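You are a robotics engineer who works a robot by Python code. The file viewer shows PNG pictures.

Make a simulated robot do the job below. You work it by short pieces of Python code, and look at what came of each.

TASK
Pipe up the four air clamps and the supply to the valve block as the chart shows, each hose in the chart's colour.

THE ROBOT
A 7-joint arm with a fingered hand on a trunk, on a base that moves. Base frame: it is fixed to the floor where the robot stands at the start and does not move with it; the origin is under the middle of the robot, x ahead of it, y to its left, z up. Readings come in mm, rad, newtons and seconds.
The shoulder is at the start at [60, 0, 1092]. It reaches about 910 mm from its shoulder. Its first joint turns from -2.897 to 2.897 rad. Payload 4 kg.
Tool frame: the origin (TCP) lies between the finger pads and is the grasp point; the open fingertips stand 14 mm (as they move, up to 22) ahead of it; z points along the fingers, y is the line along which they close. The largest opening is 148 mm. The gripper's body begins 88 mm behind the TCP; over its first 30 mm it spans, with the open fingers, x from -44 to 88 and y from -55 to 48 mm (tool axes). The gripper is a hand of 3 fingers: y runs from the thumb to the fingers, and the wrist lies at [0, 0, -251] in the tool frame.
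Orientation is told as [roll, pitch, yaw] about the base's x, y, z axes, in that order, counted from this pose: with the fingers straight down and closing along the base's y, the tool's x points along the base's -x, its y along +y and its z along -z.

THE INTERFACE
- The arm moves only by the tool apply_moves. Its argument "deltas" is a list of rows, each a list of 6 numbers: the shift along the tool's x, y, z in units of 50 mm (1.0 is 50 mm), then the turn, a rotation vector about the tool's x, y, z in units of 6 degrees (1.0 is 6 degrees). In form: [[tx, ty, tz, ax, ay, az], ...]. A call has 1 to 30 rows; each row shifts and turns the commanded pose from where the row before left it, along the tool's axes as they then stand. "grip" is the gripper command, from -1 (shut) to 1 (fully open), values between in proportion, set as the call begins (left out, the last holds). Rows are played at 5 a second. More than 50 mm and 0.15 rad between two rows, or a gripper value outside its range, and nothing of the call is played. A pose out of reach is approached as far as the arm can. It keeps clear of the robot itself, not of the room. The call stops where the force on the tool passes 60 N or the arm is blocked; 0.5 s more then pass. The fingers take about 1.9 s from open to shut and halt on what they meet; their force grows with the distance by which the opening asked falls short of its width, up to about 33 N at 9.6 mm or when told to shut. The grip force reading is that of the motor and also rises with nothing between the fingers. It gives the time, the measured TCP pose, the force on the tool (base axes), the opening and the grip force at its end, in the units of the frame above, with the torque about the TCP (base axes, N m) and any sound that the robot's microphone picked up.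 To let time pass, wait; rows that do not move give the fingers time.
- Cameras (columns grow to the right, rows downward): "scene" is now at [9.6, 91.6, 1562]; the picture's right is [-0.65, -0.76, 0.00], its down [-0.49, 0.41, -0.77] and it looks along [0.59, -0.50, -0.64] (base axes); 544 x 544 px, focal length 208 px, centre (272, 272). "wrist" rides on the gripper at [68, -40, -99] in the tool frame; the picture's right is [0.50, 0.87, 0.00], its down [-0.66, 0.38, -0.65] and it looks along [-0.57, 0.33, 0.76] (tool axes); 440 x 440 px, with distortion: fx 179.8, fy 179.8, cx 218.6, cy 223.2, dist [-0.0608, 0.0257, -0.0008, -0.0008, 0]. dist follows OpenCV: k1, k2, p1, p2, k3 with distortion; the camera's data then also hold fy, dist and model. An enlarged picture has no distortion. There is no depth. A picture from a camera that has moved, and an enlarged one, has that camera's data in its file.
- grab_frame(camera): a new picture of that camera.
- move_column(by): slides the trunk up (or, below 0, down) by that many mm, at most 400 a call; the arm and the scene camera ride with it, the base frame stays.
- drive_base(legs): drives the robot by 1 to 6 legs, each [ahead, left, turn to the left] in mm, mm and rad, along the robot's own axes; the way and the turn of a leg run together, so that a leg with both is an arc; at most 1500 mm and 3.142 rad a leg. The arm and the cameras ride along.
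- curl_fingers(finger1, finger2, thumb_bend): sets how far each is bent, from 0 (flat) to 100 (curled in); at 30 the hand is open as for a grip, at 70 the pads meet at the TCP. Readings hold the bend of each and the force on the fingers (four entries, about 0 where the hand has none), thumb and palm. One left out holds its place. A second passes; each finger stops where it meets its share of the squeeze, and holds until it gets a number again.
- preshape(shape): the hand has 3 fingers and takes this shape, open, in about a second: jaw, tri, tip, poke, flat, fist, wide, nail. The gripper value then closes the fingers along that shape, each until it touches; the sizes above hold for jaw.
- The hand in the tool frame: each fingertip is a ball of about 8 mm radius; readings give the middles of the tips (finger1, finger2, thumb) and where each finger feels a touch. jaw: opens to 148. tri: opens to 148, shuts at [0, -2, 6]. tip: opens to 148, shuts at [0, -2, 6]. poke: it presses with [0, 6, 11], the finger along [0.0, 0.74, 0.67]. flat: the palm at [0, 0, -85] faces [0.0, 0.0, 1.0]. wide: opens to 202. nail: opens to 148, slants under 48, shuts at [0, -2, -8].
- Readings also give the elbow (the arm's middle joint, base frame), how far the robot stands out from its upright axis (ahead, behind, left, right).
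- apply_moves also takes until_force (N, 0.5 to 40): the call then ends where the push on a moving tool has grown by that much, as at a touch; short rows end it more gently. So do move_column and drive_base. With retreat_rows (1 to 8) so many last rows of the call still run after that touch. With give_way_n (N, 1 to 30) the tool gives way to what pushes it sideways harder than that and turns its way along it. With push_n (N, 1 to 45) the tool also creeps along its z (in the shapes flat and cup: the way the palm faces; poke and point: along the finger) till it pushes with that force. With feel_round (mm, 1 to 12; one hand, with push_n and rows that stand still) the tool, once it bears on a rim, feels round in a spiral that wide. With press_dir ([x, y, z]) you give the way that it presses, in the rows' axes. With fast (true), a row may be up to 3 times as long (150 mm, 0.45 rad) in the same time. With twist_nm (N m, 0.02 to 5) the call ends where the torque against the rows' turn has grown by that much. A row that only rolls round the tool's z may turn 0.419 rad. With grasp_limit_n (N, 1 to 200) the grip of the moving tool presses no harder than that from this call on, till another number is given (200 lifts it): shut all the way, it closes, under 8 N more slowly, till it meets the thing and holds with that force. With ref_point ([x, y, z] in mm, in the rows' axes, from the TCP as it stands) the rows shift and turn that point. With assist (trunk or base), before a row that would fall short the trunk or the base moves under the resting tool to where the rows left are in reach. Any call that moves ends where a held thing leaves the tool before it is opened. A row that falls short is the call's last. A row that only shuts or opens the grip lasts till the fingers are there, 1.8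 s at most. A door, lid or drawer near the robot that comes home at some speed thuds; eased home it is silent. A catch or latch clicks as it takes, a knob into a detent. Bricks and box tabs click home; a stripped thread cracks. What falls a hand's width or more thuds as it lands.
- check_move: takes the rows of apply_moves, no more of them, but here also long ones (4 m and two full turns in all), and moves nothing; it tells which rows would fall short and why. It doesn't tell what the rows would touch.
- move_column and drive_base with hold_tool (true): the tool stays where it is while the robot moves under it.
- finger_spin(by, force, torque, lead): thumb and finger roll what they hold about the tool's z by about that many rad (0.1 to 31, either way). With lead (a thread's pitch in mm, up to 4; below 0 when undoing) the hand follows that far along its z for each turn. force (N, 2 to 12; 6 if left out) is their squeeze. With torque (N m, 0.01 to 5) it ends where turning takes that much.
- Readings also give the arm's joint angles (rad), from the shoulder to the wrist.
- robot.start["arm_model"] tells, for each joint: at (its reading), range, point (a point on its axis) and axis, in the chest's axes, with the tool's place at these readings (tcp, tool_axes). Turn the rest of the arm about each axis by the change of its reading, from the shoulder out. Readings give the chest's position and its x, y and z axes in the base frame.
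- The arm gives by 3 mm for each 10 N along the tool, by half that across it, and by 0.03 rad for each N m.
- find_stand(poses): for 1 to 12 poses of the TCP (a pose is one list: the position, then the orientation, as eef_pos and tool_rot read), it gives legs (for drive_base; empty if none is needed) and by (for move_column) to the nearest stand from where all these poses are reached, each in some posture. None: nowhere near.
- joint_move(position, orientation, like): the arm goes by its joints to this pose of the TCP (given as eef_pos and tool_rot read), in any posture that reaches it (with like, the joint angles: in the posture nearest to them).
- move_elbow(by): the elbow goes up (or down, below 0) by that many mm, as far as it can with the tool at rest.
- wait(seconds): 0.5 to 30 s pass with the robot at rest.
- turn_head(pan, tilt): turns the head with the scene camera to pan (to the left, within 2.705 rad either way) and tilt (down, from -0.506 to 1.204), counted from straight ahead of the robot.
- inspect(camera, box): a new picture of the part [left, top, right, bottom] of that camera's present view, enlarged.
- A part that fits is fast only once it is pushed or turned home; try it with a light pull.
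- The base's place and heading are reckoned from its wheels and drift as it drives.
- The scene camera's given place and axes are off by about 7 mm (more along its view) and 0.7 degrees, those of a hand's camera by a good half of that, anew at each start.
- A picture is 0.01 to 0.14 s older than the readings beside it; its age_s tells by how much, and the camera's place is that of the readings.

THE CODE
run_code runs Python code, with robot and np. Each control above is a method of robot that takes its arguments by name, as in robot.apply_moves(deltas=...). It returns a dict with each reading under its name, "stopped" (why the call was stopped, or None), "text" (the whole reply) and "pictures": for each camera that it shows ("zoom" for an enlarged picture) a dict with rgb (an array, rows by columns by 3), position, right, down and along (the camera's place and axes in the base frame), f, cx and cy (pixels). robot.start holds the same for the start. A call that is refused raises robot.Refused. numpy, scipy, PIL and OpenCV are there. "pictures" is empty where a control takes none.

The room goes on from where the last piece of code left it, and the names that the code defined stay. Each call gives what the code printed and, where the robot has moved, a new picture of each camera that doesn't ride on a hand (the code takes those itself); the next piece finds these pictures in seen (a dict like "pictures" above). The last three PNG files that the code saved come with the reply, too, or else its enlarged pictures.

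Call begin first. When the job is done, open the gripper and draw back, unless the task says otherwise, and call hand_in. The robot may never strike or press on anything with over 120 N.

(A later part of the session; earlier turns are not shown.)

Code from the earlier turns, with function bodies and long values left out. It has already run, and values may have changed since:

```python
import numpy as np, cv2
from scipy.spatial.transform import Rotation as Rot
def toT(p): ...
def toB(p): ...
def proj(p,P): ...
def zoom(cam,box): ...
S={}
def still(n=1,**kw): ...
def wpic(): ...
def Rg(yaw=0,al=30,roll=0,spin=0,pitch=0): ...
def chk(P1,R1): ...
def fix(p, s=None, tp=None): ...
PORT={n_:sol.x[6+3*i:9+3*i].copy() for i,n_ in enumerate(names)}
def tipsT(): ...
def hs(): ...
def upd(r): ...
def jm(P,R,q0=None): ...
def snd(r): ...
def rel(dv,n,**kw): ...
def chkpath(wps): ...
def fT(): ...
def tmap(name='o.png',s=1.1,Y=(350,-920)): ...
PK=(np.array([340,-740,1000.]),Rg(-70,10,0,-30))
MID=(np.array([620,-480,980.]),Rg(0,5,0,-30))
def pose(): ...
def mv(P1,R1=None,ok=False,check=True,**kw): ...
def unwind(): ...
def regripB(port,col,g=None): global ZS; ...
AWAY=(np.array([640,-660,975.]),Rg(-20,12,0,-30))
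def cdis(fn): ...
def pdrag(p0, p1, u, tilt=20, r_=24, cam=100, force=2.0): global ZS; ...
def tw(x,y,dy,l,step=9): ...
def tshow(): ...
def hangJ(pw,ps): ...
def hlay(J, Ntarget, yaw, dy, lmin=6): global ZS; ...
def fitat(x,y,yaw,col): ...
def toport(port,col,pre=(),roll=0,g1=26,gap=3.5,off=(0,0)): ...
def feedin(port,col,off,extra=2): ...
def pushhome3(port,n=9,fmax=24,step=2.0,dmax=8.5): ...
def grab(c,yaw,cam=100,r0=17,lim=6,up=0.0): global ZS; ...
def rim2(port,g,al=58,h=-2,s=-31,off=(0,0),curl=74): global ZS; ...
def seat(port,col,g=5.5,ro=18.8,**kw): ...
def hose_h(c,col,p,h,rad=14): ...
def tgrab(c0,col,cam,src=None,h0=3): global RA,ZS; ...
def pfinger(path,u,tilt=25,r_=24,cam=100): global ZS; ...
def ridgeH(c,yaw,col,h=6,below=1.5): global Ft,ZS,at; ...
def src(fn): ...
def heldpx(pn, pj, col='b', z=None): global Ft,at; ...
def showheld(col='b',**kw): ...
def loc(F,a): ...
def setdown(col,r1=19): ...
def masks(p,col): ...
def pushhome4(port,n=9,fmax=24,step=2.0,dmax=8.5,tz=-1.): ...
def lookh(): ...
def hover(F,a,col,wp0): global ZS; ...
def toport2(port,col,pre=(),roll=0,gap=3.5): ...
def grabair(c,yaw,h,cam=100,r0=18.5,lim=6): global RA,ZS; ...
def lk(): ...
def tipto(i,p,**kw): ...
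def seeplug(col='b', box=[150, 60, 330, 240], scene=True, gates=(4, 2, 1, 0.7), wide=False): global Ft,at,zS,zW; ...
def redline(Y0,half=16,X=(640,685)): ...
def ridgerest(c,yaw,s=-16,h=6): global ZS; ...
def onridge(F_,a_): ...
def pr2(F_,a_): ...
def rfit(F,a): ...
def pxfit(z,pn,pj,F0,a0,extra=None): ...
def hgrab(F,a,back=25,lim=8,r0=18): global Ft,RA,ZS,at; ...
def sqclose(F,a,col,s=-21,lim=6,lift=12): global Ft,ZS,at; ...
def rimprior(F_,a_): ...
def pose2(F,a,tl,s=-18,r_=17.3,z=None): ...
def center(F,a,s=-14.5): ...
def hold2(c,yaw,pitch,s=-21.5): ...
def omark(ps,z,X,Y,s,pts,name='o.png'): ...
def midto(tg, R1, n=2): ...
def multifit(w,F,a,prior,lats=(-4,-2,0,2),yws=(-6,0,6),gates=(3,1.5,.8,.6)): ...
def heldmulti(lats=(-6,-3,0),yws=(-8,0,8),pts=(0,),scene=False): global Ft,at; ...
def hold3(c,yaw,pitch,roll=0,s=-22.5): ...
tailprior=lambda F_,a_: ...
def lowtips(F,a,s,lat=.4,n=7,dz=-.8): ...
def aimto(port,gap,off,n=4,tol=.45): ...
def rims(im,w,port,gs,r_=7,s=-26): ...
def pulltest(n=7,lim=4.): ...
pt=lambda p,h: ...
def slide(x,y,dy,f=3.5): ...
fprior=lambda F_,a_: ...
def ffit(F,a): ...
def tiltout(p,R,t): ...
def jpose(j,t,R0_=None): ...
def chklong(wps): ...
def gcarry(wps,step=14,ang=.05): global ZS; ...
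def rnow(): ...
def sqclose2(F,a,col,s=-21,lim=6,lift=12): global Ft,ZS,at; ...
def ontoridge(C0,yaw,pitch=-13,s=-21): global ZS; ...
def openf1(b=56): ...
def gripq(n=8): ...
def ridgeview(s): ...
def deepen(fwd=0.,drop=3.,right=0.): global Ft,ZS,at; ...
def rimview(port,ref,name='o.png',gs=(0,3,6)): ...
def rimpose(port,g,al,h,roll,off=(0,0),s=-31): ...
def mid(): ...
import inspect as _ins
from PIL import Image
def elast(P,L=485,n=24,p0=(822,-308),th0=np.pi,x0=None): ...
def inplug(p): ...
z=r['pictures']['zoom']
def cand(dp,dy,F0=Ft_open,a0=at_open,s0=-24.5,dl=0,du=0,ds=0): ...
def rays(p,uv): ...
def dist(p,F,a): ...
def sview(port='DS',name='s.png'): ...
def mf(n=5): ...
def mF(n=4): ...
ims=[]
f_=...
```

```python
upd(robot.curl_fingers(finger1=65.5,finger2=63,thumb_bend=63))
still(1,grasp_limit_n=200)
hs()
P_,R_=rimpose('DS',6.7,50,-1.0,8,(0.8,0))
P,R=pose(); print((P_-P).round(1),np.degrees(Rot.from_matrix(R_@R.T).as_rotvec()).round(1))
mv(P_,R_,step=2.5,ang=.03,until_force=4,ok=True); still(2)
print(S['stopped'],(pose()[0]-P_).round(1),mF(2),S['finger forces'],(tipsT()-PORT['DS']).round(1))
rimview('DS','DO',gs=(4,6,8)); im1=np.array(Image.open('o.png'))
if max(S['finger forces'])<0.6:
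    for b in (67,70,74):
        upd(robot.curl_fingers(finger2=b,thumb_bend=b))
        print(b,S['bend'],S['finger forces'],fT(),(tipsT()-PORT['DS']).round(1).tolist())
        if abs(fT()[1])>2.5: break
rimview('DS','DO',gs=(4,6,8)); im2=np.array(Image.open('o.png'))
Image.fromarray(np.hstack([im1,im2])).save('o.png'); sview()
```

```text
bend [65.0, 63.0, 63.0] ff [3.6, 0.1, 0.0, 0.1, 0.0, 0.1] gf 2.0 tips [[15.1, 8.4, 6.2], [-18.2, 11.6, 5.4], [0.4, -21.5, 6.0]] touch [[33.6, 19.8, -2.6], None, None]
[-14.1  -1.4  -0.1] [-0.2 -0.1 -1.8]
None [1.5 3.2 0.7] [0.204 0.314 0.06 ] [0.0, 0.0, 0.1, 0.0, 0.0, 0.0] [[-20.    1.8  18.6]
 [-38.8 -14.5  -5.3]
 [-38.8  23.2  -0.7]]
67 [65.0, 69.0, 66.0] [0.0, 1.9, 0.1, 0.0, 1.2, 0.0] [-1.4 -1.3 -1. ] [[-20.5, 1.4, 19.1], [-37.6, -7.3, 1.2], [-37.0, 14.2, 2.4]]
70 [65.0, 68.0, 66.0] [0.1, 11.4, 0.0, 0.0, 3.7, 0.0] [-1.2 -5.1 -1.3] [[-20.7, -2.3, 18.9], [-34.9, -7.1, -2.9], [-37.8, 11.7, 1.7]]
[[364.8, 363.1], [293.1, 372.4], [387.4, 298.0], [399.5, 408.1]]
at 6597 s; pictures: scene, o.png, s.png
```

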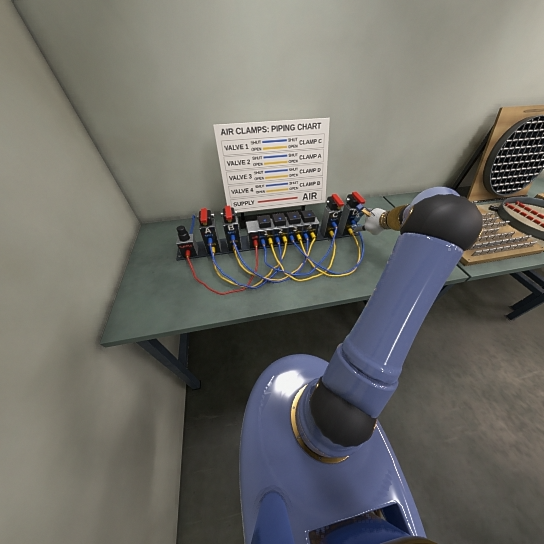

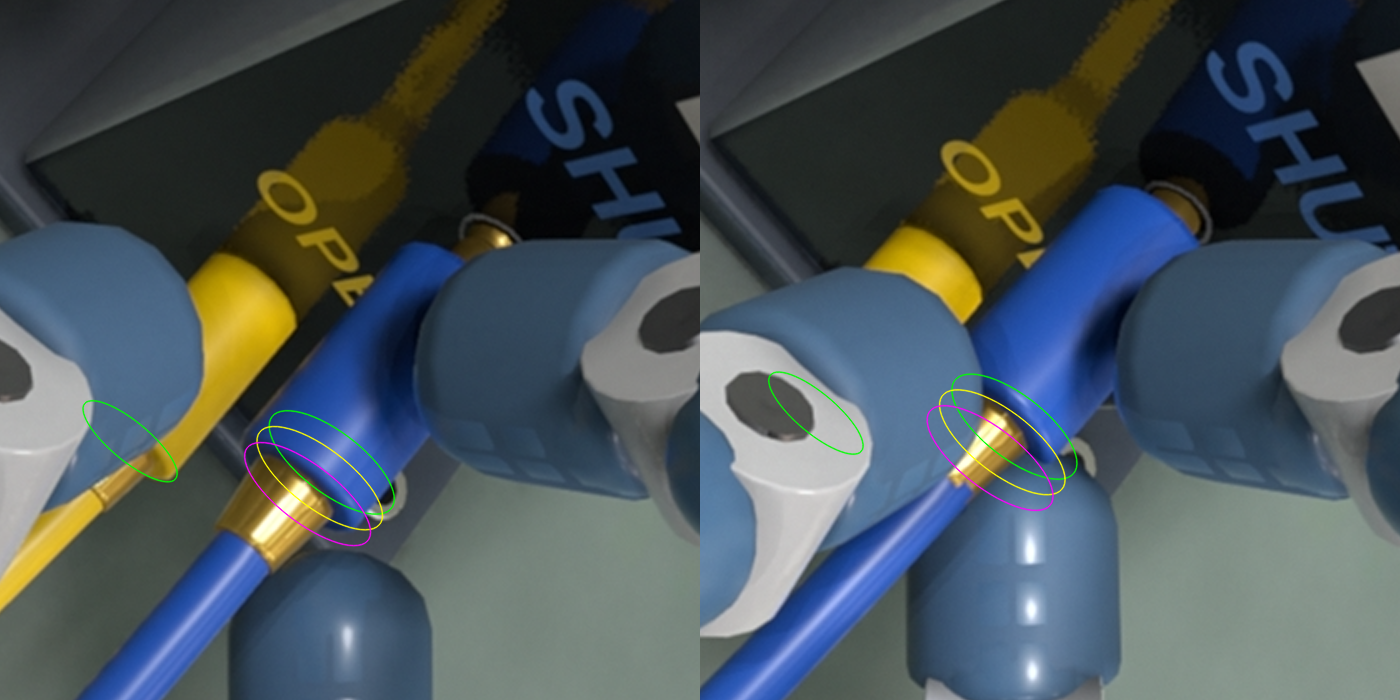

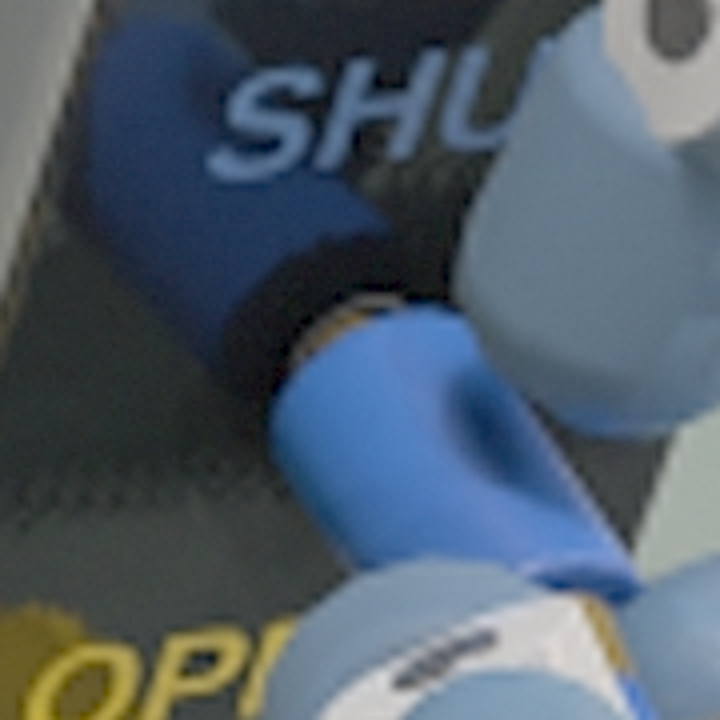

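```python
for k in range(3):
    f_=mF(3); print(f_.round(1),S['finger forces'],(mid()-PORT['DS']).round(1))
    if abs(f_[1])<1.5: break
    rel([0,np.clip(0.18*f_[1],-1,1),0],1)
upd(robot.curl_fingers(finger2=73,thumb_bend=73)); f_=mF(3); print(f_.round(1),S['bend'],S['finger forces'],(mid()-PORT['DS']).round(1))
for k in range(3):
    if abs(f_[1])<1.8: break
    rel([0,np.clip(0.15*f_[1],-1,1),0],1); f_=mF(3); print(f_.round(1),S['finger forces'],(mid()-PORT['DS']).round(1))
rimview('DS','DO',gs=(0,2,4)); sview()
```

```text
[-4.6 -1.8  0.4] [0.0, 11.1, 0.0, 0.1, 8.1, 0.0] [-37.9   0.5  -0.6]
[-4.9 -1.1 -0. ] [0.0, 11.2, 0.0, 0.1, 8.2, 0.0] [-38.2   0.9  -0.5]
[-8.8  7.4  0.2] [65.0, 64.0, 73.0] [0.1, 5.3, 0.0, 0.0, 15.2, 0.1] [-35.9  -3.8   3.5]
[-8.4  7.2  0.7] [0.1, 5.7, 0.0, 0.0, 15.2, 0.0] [-35.9  -3.5   3.3]
[-8.7  6.6  0.2] [0.0, 6.0, 0.1, 0.1, 15.2, 0.0] [-35.   -3.3   3.2]
[-8.8  5.2  0.4] [0.0, 6.6, 0.0, 0.0, 14.9, 0.0] [-35.7  -4.4   3.7]
[[364.8, 363.1], [293.1, 372.4], [387.4, 298.0], [399.5, 408.1]]
at 6605 s; pictures: scene, o.png, s.png
```

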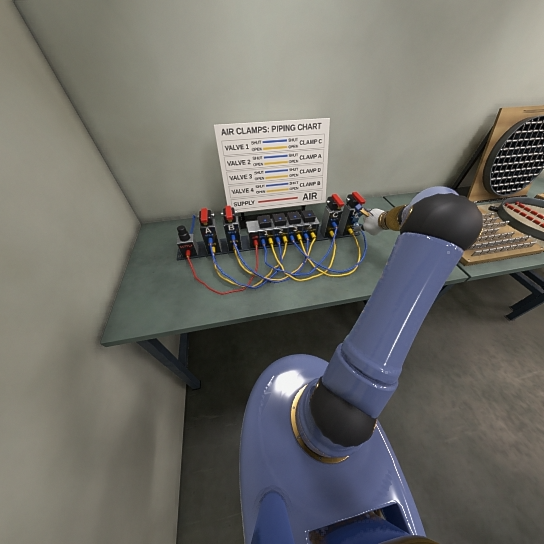

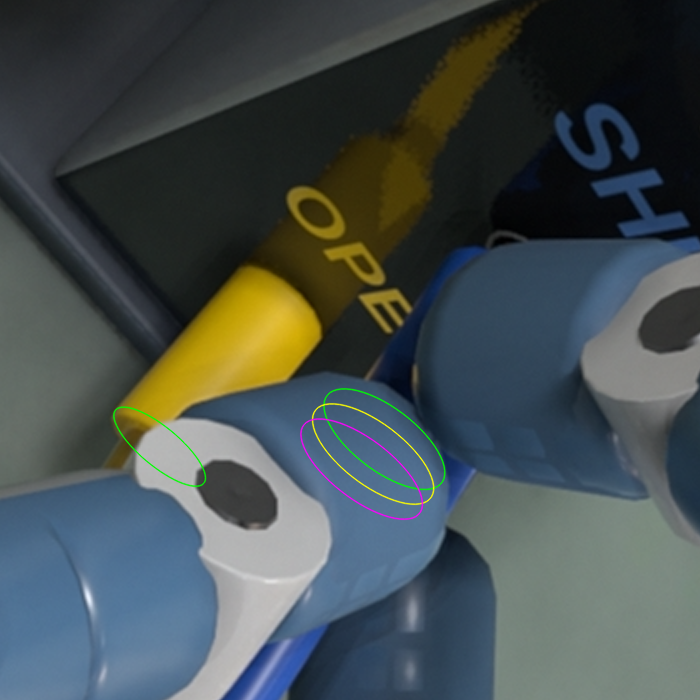

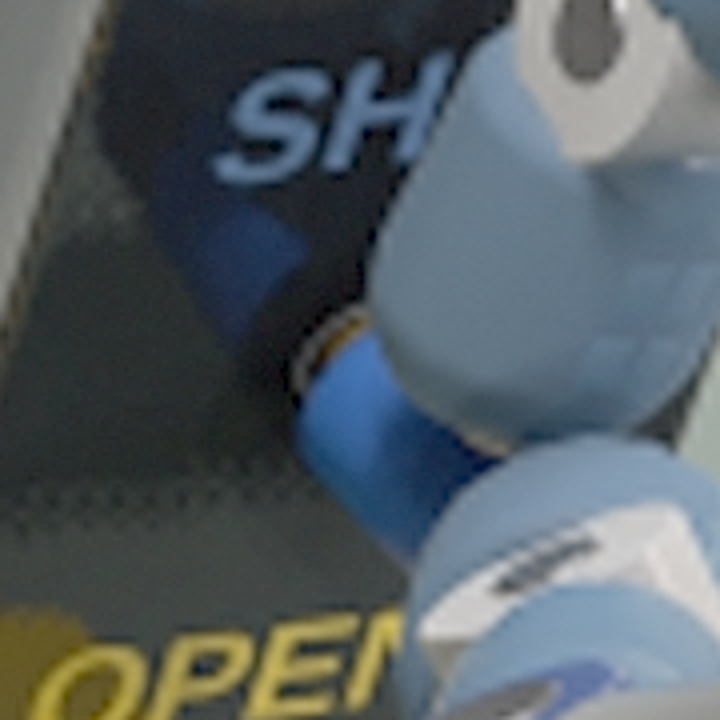

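```python
upd(robot.curl_fingers(finger2=62,thumb_bend=62)); still(2)
print(S['bend'],S['finger forces'],mF(2).round(1),(tipsT()-PORT['DS']).round(1).tolist())
rimview('DS','DO',gs=(0,2,4)); sview()
```

```text
[65.0, 62.0, 62.0] [0.0, 0.1, 0.0, 0.1, 0.0, 0.1] [-0.5 -0.1 -0.2] [[-19.9, 3.3, 18.1], [-38.1, -13.0, -6.2], [-39.5, 26.0, -1.5]]
[[364.8, 363.1], [293.1, 372.4], [387.4, 298.0], [399.5, 408.1]]
at 6607 s; pictures: scene, o.png, s.png
```

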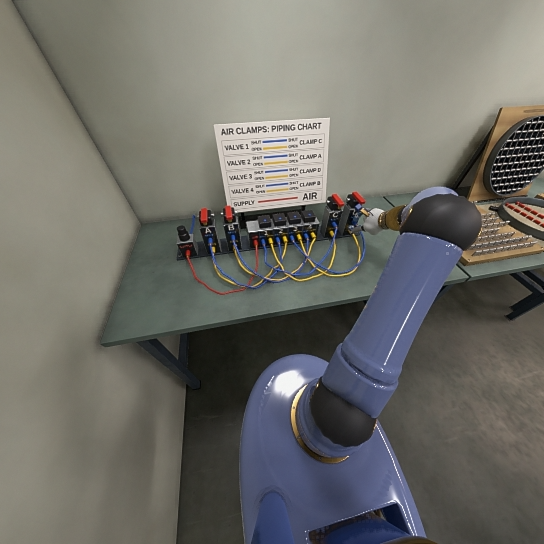

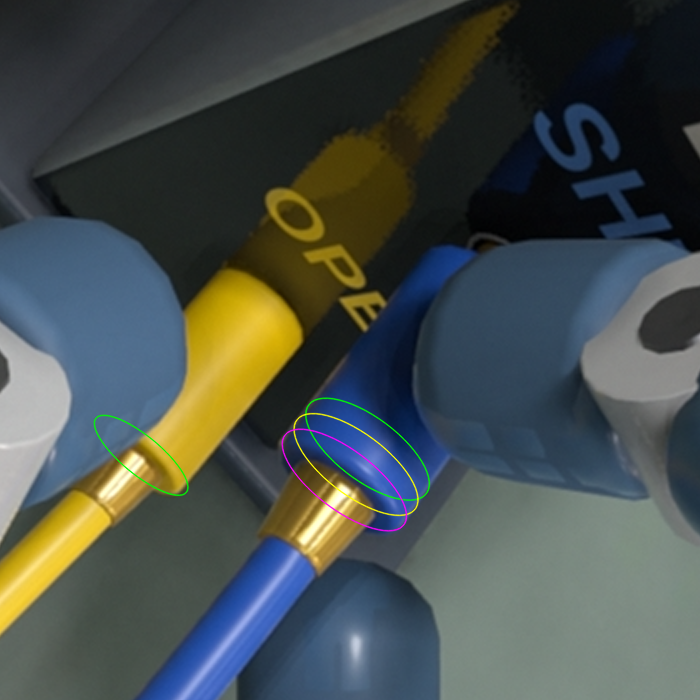

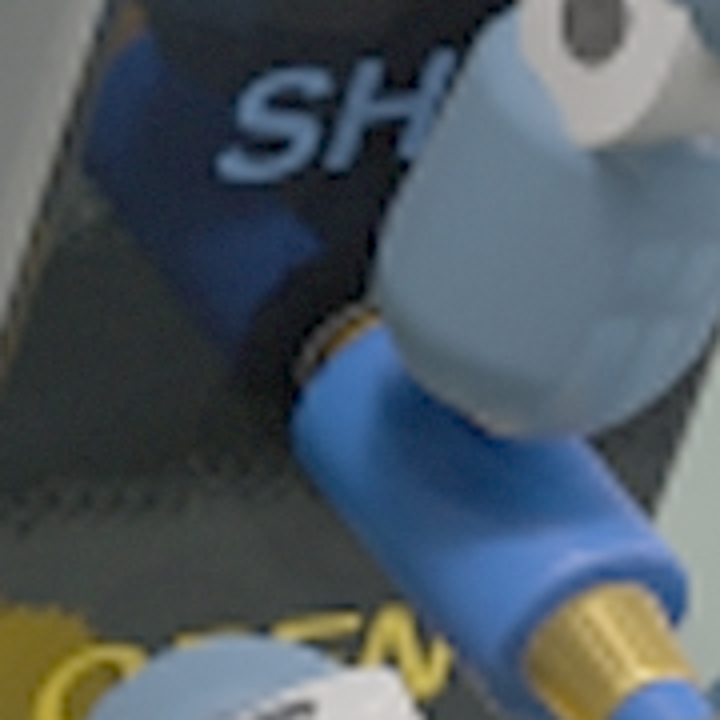

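```python
P,R=pose()
cc=PORT['DS']+np.array([-37,1.0,0])
Rr=Rot.from_rotvec([-np.radians(8),0,0]).as_matrix()
P1=P+np.array([1.2,-3.0,-1.3]); P1=cc+Rr@(P1-cc)
print(chk(P1,Rr@R) if False else chkpath([(P1,Rr@R)]))
mv(P1,Rr@R,step=2,ang=.03,until_force=4,ok=True); still(2)
print(S['stopped'],mF(2).round(1),S['finger forces'],(tipsT()-PORT['DS']).round(1).tolist(),S['joint angles'])
for b2,b3 in ((66,65),(68,67),(70,68.5)):
    upd(robot.curl_fingers(finger2=b2,thumb_bend=b3)); f_=mF(2)
    print(b2,S['bend'],S['finger forces'],f_.round(1),(tipsT()-PORT['DS']).round(1).tolist())
    if abs(f_[1])>1.5: rel([0,np.clip(0.2*f_[1],-1,1),0],1); print('  ',mF(2).round(1),S['finger forces'])
rimview('DS','DO',gs=(0,2,4)); sview()
```

```text
every row is in reach
None [0.  0.2 0.1] [0.0, 0.0, 0.0, 0.0, 0.0, 0.0] [[-19.2, 2.2, 16.5], [-37.5, -17.5, -5.2], [-38.8, 21.9, -6.2]] [0.763, 0.609, 0.052, 1.58, -1.963, -0.552, 2.534]
66 [65.0, 66.0, 65.0] [0.0, 0.2, 0.0, 0.0, 0.1, 0.1] [-0.4  0.   0.1] [[-19.2, 2.2, 16.5], [-36.0, -11.8, -2.7], [-36.9, 16.4, -4.4]]
68 [65.0, 69.0, 67.0] [0.0, 1.7, 0.1, 0.1, 1.1, 0.0] [-2.  -0.8  0. ] [[-19.5, 2.4, 16.8], [-37.1, -8.0, -0.9], [-35.6, 12.3, -1.9]]
70 [65.0, 69.0, 68.0] [0.1, 13.8, 0.0, 0.0, 6.0, 0.1] [-5.4 -2.4  0. ] [[-21.1, 0.5, 17.1], [-34.6, -7.1, -1.4], [-36.0, 11.6, -3.3]]
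   [-5.9 -2.4 -0.3] [0.1, 13.7, 0.0, 0.0, 6.1, 0.0]
[[364.8, 363.1], [293.1, 372.4], [387.4, 298.0], [399.5, 408.1]]
at 6615 s; pictures: scene, o.png, s.png
```

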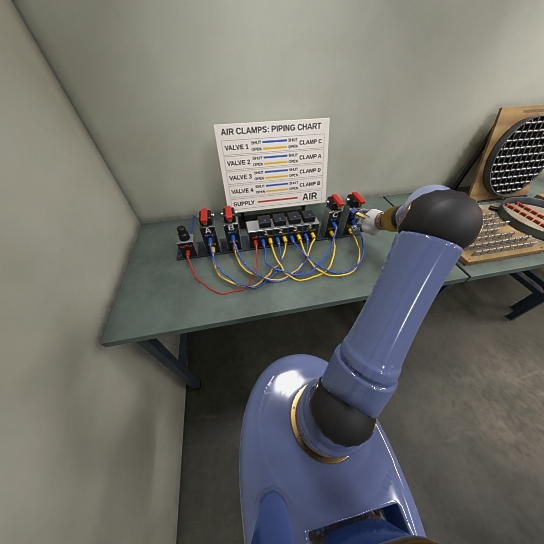

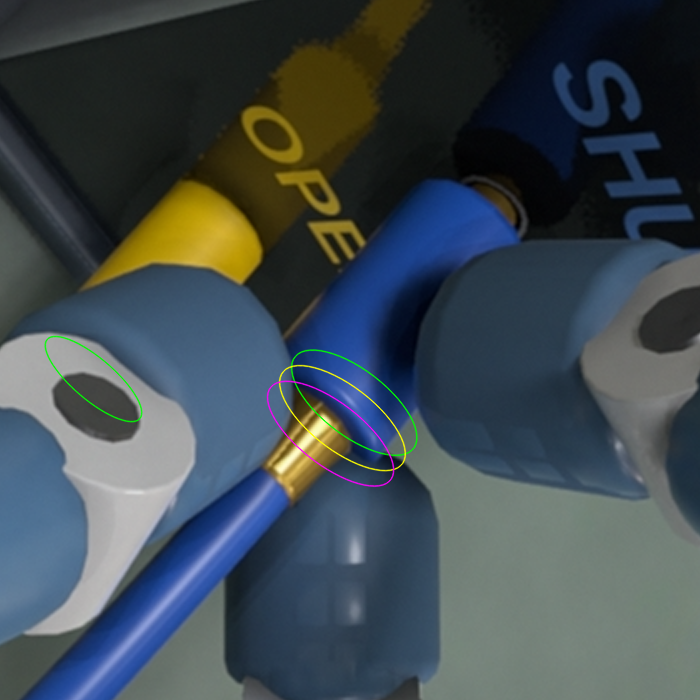

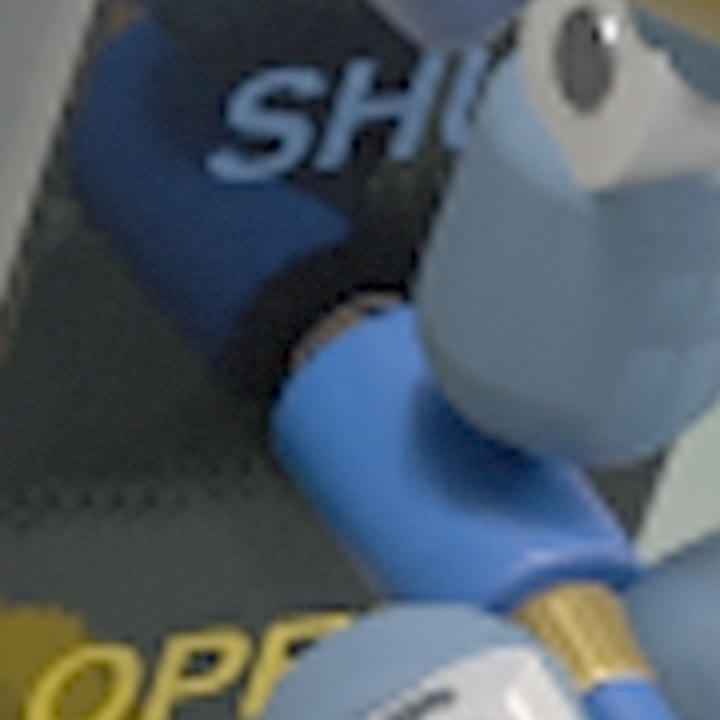

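```python
rel([0,-1.2,0],1); print(mF(3).round(1),S['finger forces'],S['bend'])
ZS=[]
ok=pushhome4('DS',n=10,fmax=30,step=1.3,dmax=8,tz=-1.8)
print(ok); hs()
rimview('DS','DO',gs=(0,2,4)); sview()
```

```text
[-3.8 -0.4  0. ] [0.0, 6.4, 0.0, 0.0, 2.3, 0.1] [65.0, 68.0, 69.0]
[ 0.3 -0.1  0. ] [-35.1  -1.   -1.4] [-4.8 -1.6  0.7] [0.0, 10.2, 0.0, 0.0, 4.7, 0.1] []
[ 0.  -0.9  0. ] [-35.4  -1.7  -1.4] [-8.  -0.4  0.5] [0.1, 10.2, 0.0, 0.0, 5.5, 0.0] []
[0.6 1.4 0.4] [-34.7   0.4  -1.5] [-10.5   0.5   0.6] [0.0, 6.8, 0.1, 0.0, 9.4, 0.0] []
[1.  1.2 0. ] [-34.3   0.1  -1.9] [-12.7   1.4   0.1] [0.1, 7.0, 0.0, 0.0, 10.2, 0.0] []
[ 4.2  1.3 -0.7] [-31.2  -0.3  -1.8] [-9.5 -0.4  0.2] [0.0, 7.0, 0.0, 0.1, 8.0, 0.0] ['heard: snap']
True
bend [65.0, 69.0, 69.0] ff [0.0, 7.0, 0.0, 0.1, 8.0, 0.0] gf 7.1 tips [[16.2, 9.0, 6.2], [-8.8, 6.4, 5.3], [-0.3, -12.0, 7.2]] touch [None, [-4.6, 2.7, 8.3], [-0.1, -7.0, 7.8]]
[[364.8, 363.1], [293.1, 372.4], [387.4, 298.0], [399.5, 408.1]]
at 6622 s; pictures: scene, t.png, o.png, s.png
```

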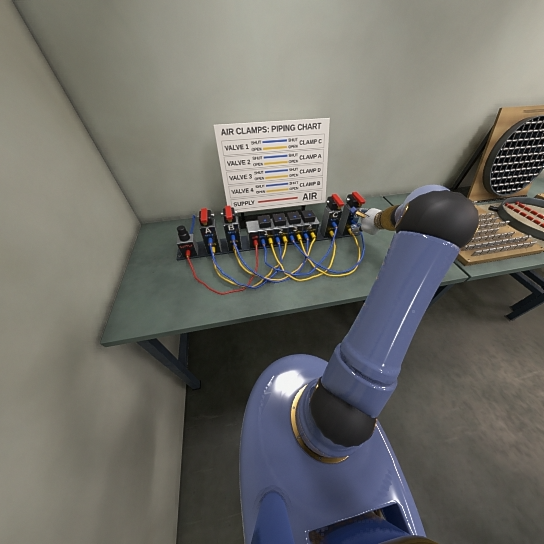

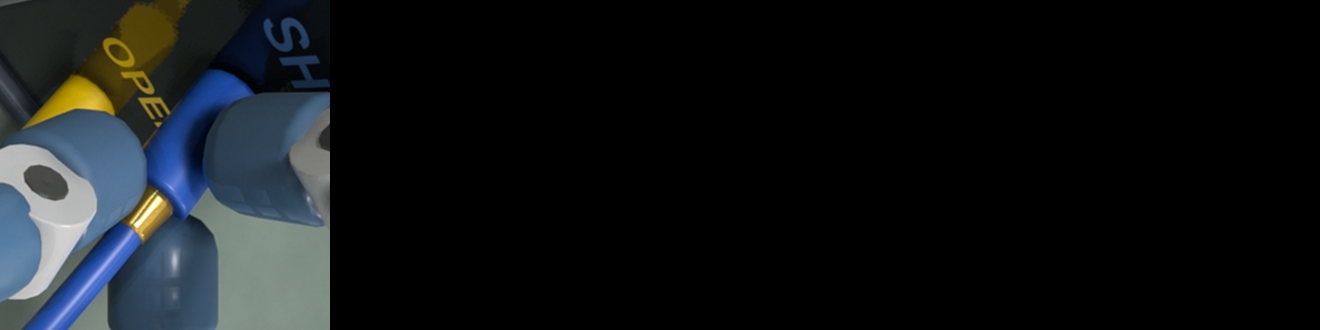

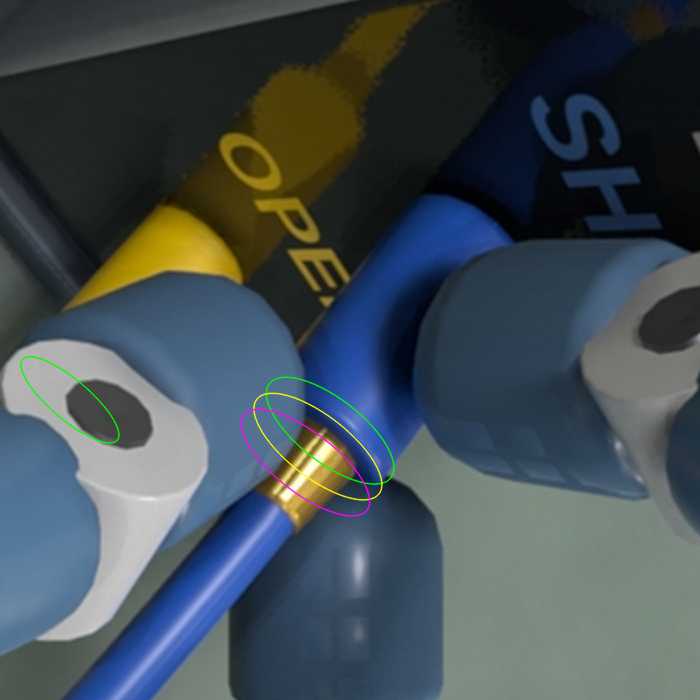

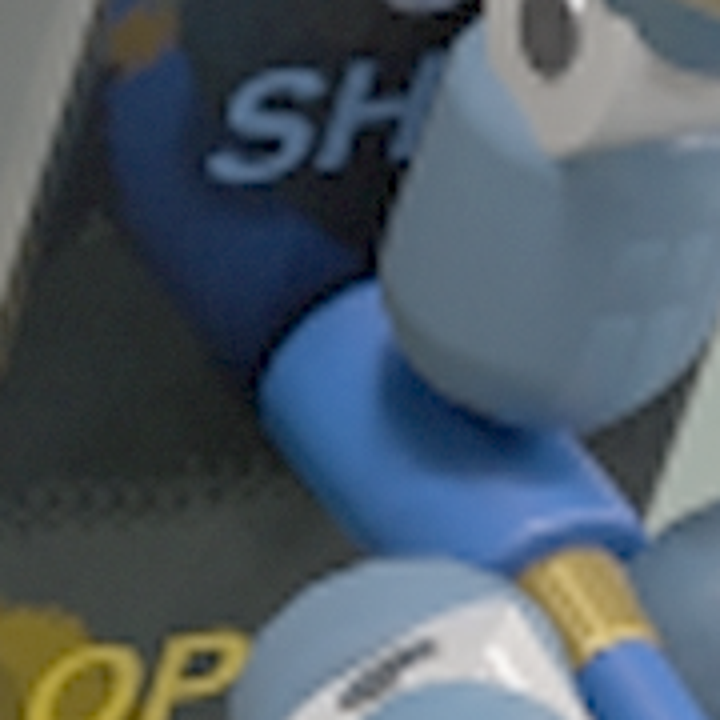

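```python
pulltest(9)
hs(); print(S['force'])
rimview('DS','DO',gs=(0,2,4)); sview()
```

```text
pull [(-0.1, -6.9, 6.8), (-0.4, -6.1, 6.6), (-1.9, -3.3, 6.3), (-1.9, -3.6, 2.2), (-1.3, 2.2, 3.5), (-2.8, 0.2, 3.1), (-3.0, -0.3, 3.6), (-3.4, 1.5, 3.5), (-4.6, 4.7, 3.7)]
bend [65.0, 69.0, 69.0] ff [0.0, 3.7, 0.0, 0.0, 3.2, 0.0] gf 3.6 tips [[16.2, 9.0, 6.2], [-8.1, 6.6, 6.6], [0.0, -12.1, 7.2]] touch [None, [-4.1, 1.3, 6.1], [-1.5, -6.5, 7.2]]
[2.5, -0.5, 0.2]
[[364.8, 363.1], [293.1, 372.4], [387.4, 298.0], [399.5, 408.1]]
at 6633 s; pictures: scene, o.png, s.png
```

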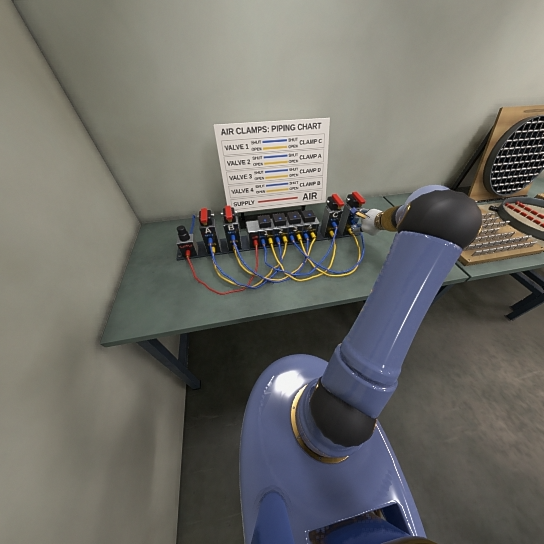

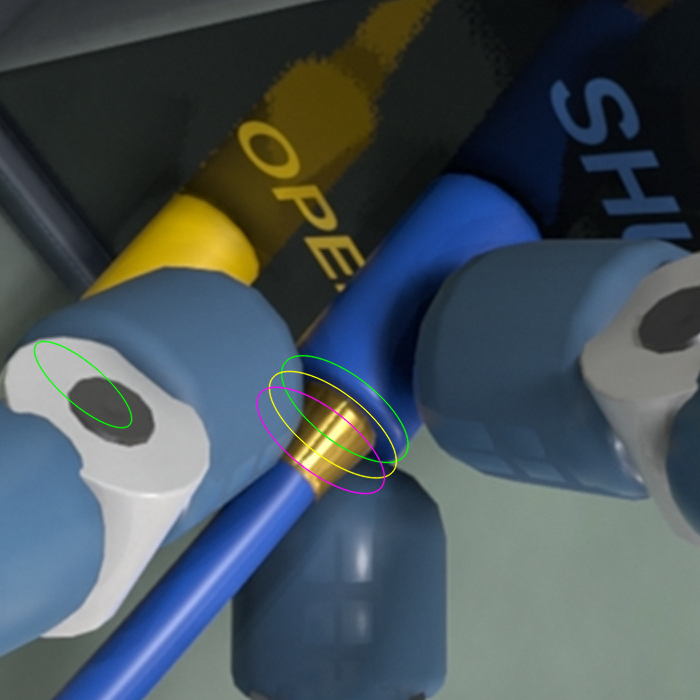

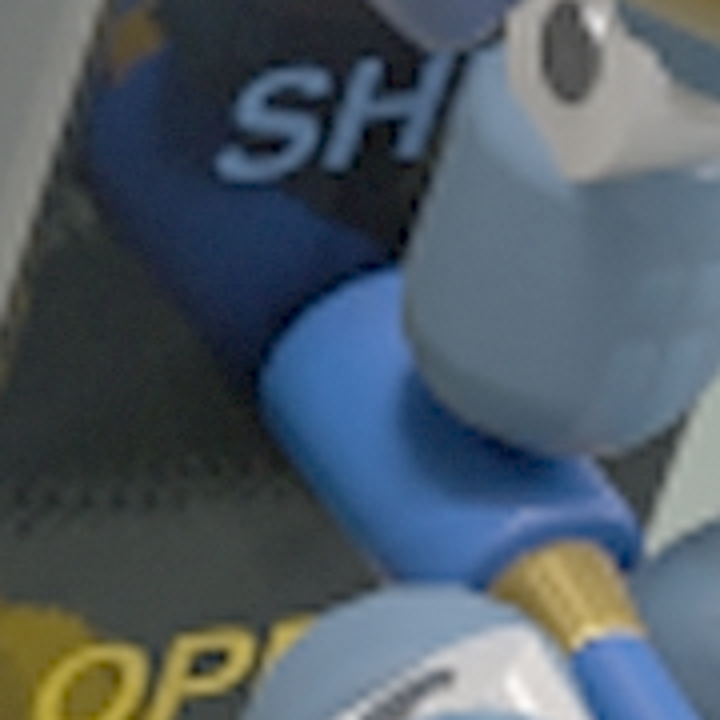

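```python
upd(robot.curl_fingers(finger2=62,thumb_bend=62)); still(1)
print(S['finger forces'],S['force'])
r=rel([-10,0,9],4,until_force=4); print(S['stopped'],S['force'],S['finger forces'])
if S['stopped'] is None:
    r=rel([-25,0,40],6,until_force=5); print(S['stopped'],S['force'],S['finger forces'])
w=wpic(); Image.fromarray(w['rgb']).resize((880,880)).save('w.png')
print(S['joint angles'],AWAY,PK,MID)
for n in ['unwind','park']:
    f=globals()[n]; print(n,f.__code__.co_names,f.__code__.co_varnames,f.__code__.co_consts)
```

```text
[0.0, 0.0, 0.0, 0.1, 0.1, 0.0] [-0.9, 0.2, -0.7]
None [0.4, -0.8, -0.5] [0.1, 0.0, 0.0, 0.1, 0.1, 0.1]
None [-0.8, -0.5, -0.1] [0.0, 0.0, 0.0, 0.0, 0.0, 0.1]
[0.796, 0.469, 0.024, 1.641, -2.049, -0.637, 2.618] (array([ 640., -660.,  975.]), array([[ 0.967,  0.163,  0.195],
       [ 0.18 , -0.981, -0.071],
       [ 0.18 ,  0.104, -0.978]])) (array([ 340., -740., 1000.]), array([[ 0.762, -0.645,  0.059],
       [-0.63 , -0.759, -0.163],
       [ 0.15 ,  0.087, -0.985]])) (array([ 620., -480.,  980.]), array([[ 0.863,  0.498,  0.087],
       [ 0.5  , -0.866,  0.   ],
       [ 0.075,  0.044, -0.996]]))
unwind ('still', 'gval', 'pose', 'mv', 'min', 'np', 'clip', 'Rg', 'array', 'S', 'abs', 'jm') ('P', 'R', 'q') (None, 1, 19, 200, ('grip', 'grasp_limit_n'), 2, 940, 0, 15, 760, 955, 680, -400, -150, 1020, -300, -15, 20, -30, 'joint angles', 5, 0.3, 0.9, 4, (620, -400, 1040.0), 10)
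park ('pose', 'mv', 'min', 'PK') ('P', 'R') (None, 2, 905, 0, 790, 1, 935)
at 6638 s; pictures: scene, w.png
```

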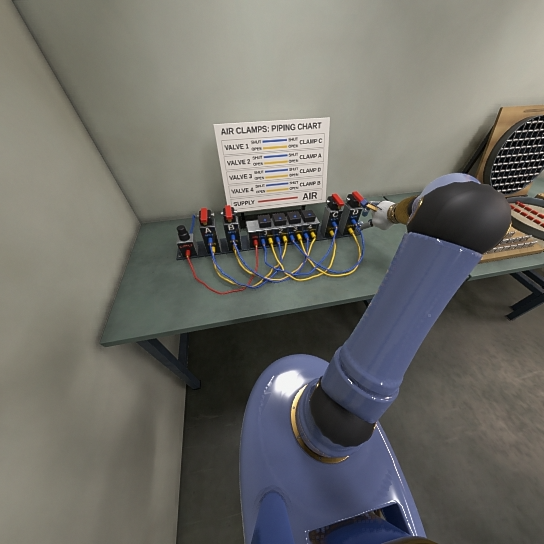

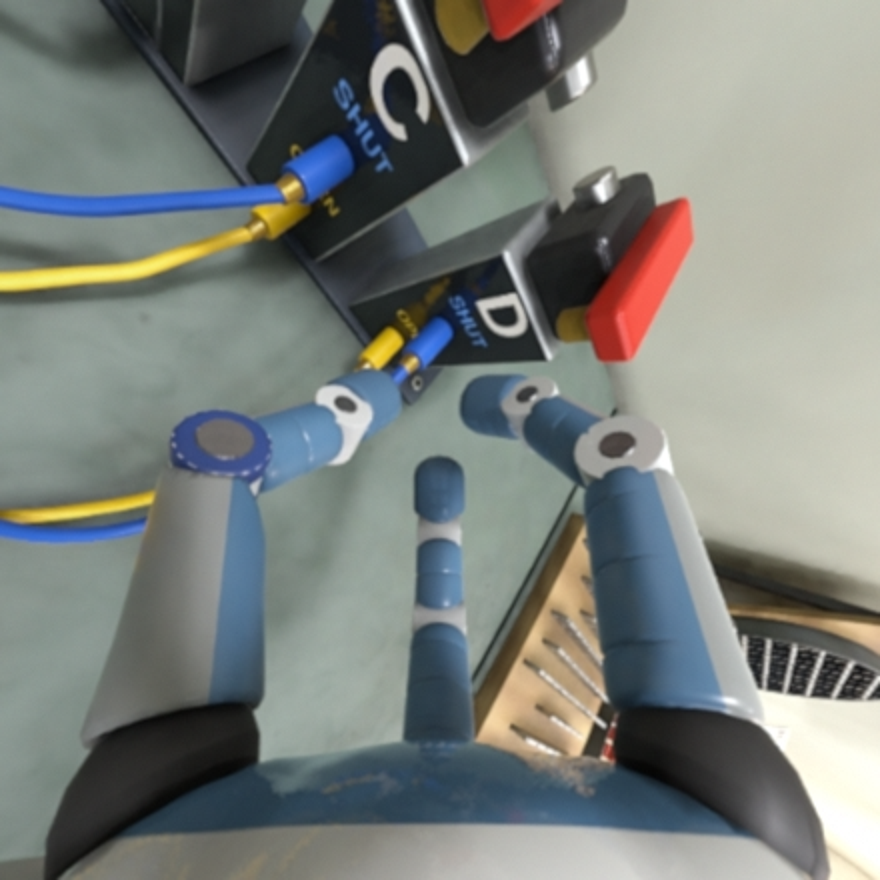

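```python
r=rel([-50,0,20],4,until_force=6); print(S['stopped'],pose()[0])
unwind(); print(S['stopped'],S['joint angles'],pose()[0])
mv(*AWAY); print(S['stopped'],S['joint angles'],pose()[0])
z=zoom('scene',(165,190,375,300)); print(z['rgb'].shape)
Image.fromarray(z['rgb']).resize((1400,int(1400*z['rgb'].shape[0]/z['rgb'].shape[1])),Image.BICUBIC).save('s.png')
tmap(Y=(350,-1000),s=1.0)
```

```text
None [ 734.706 -568.881  999.5  ]
Traceback (most recent call last):
  File "code726", line 2, in <module>
    unwind(); print(S['stopped'],S['joint angles'],pose()[0])
    ~~~~~~^^
  File "code150", line 4, in unwind
    mv([680,np.clip(P[1],-400,-150),1020],Rg(15 if P[1]>-300 else -15,20,0,-30))
    ~~^^^^^^^^^^^^^^^^^^^^^^^^^^^^^^^^^^^^^^^^^^^^^^^^^^^^^^^^^^^^^^^^^^^^^^^^^^
  File "code121", line 5, in mv
    if not t.startswith('every'): raise Lost('reach: '+t)
                                  ^^^^^^^^^^^^^^^^^^^^^^^
Lost: reach: would fall short: row 3 (row 3: joint 7 at its end (1 is at the shoulder); short by 29.0 mm and 0.087 rad; another posture of the arm reaches the last pose; with assist the robot looks for a place from which the rows are in reach)
at 6641 s; pictures: scene
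```

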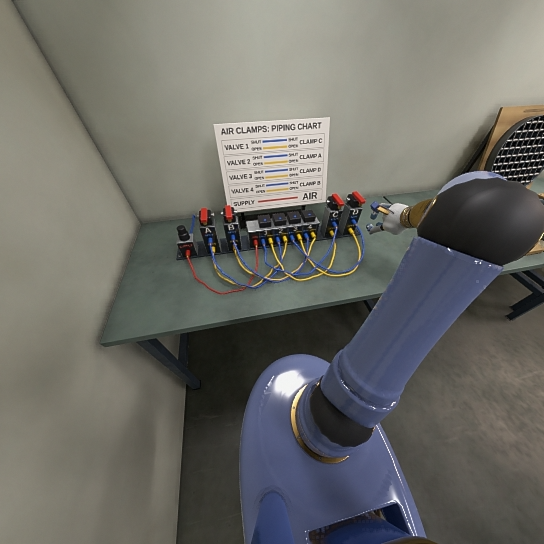

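```python
z=zoom('scene',(170,110,375,315))
Image.fromarray(z['rgb']).resize((1300,1300),Image.BICUBIC).save('s.png')
ims=[]
for box in ((170,200,250,280),(240,200,320,280),(295,185,375,265)):
    z=zoom('scene',box); ims.append(np.array(Image.fromarray(z['rgb']).resize((700,700),Image.BICUBIC)))
Image.fromarray(np.hstack(ims)).save('o.png')
tmap(Y=(350,-800),s=1.3)
```

```text
at 6641 s; pictures: s.png, o.png
```

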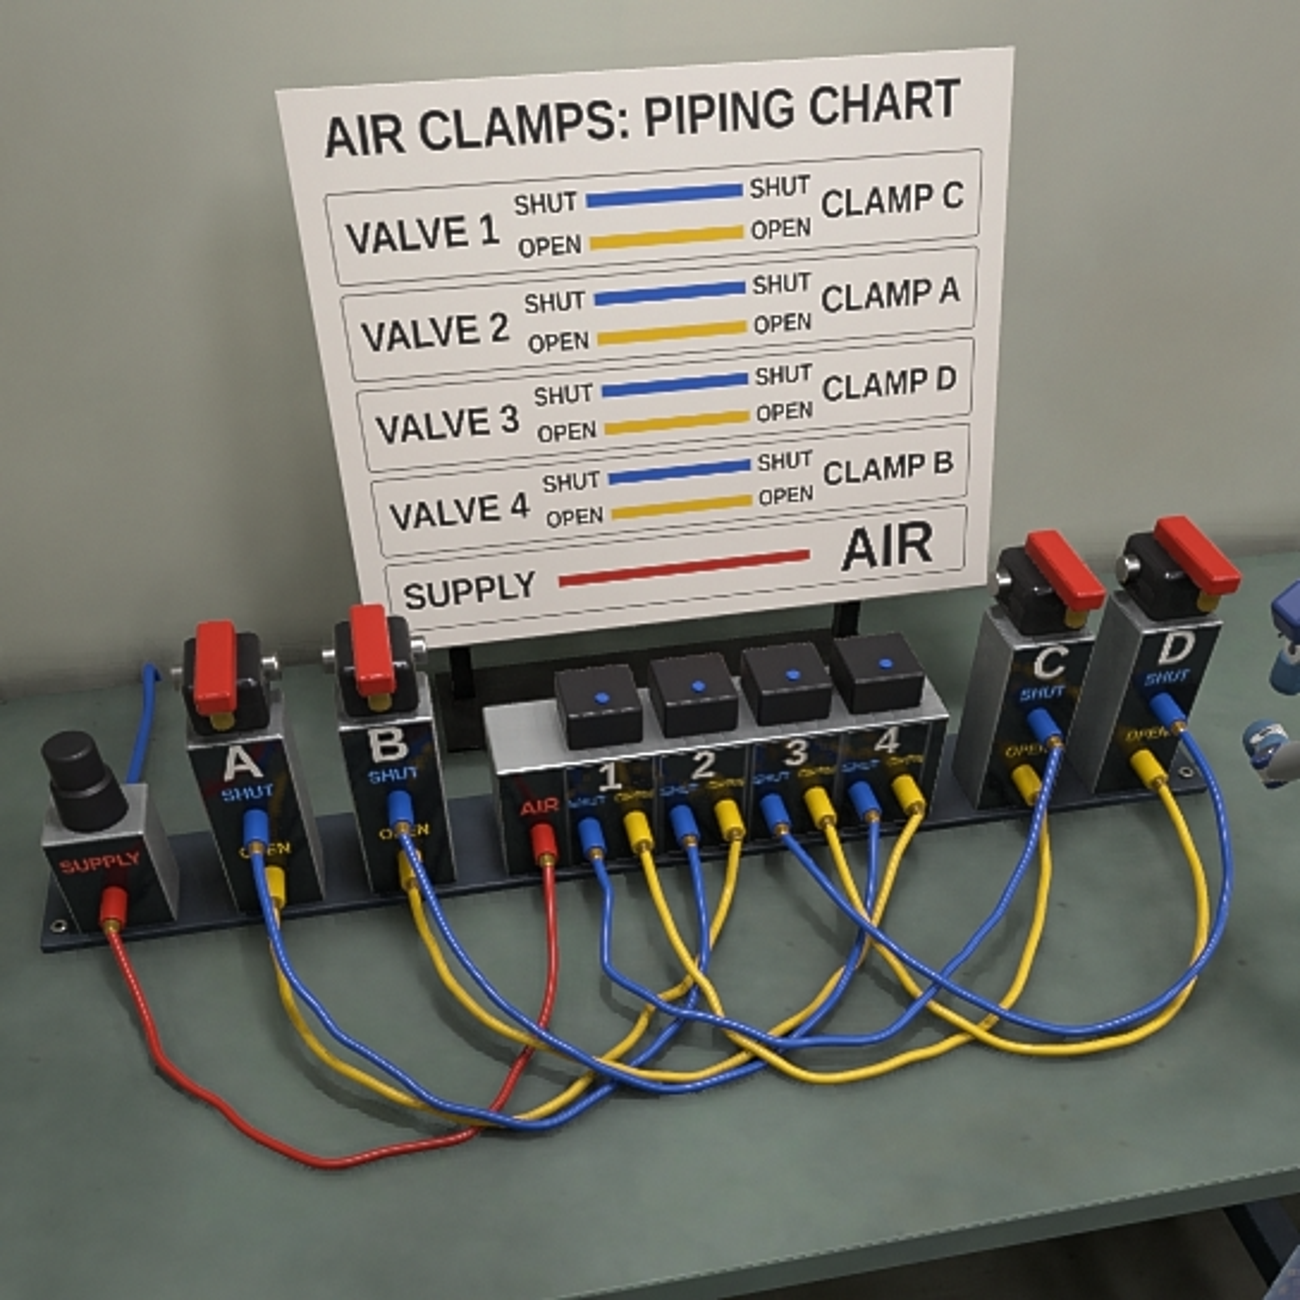

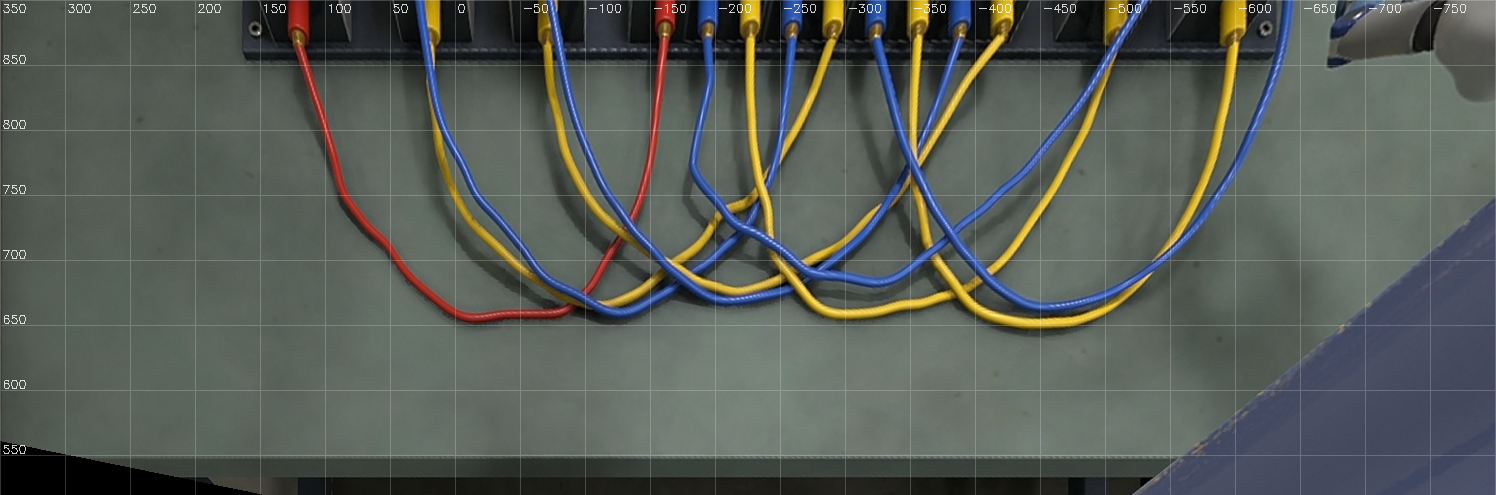

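```python
P,R=pose()
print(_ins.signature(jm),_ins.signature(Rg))
for Y in (-480,-380,-280,-180,-60,40,130):
    print(Y,chkpath([((745,Y,985),R)]))
print(PORT.keys())
```

```text
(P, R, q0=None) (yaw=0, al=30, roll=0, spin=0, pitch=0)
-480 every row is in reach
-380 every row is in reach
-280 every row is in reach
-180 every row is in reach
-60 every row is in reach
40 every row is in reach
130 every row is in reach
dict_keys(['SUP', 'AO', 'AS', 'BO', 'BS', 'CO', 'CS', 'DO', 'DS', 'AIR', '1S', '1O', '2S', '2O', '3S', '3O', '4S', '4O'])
at 6641 s; pictures: scene
```

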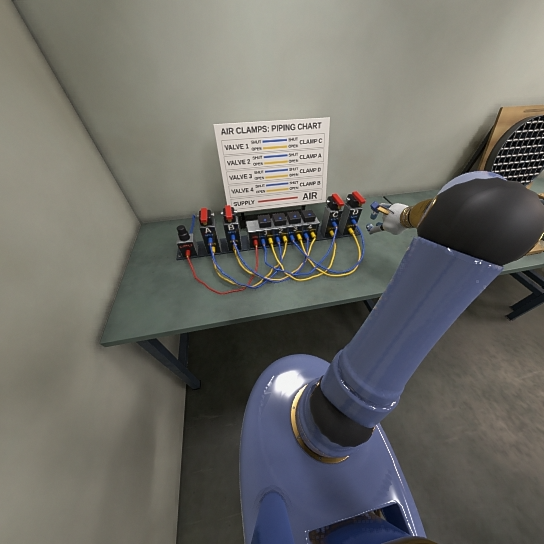

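```python
P,R=pose(); Rv=R.copy()
SEAT={}
def seatpic(names):
    w=wpic()
    for n in names:
        c=np.array(proj(w,toB(PORT[n]+np.array([-8,0,0]))))
        h=24
        box=[int(c[0]-h),int(c[1]-h),int(c[0]+h),int(c[1]+h)]
        if min(box)<0 or max(box)>439: print(n,'out of view',box); continue
        z=fix(zoom('wrist',box))
        g=np.clip(255*(z['rgb']/255.)**0.7,0,255).astype(np.uint8)
        g=cv2.resize(g,(440,440),interpolation=cv2.INTER_CUBIC)
        cv2.putText(g,n,(8,30),cv2.FONT_HERSHEY_SIMPLEX,1,(255,255,255),2)
        SEAT[n]=(g,z)
for Y,names in ((-625,['DS','DO']),(-540,['CS','CO']),(-440,['4O','4S']),(-380,['3O','3S']),(-320,['2O','2S']),(-255,['1O','1S']),(-215,['AIR'])):
    r=mv([772,Y,975],Rv,until_force=8)
    if S['stopped']: print('stopped',S['stopped']); break
    still(1); seatpic(names)
print(S['joint angles'],S['elbow'],pose()[0])
ks=[k for k in SEAT]
ims=[SEAT[k][0] for k in ks]
while len(ims)%4: ims.append(np.zeros_like(ims[0]))
Image.fromarray(np.vstack([np.hstack(ims[i:i+4]) for i in range(0,len(ims),4)])).save('o.png')
```

```text
[-0.543, 0.098, -0.525, 2.211, -0.588, -0.03, 1.684] [207.4, -318.2, 1324.5] [ 772.681 -216.441  975.1  ]
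at 6666 s; pictures: scene, o.png
```

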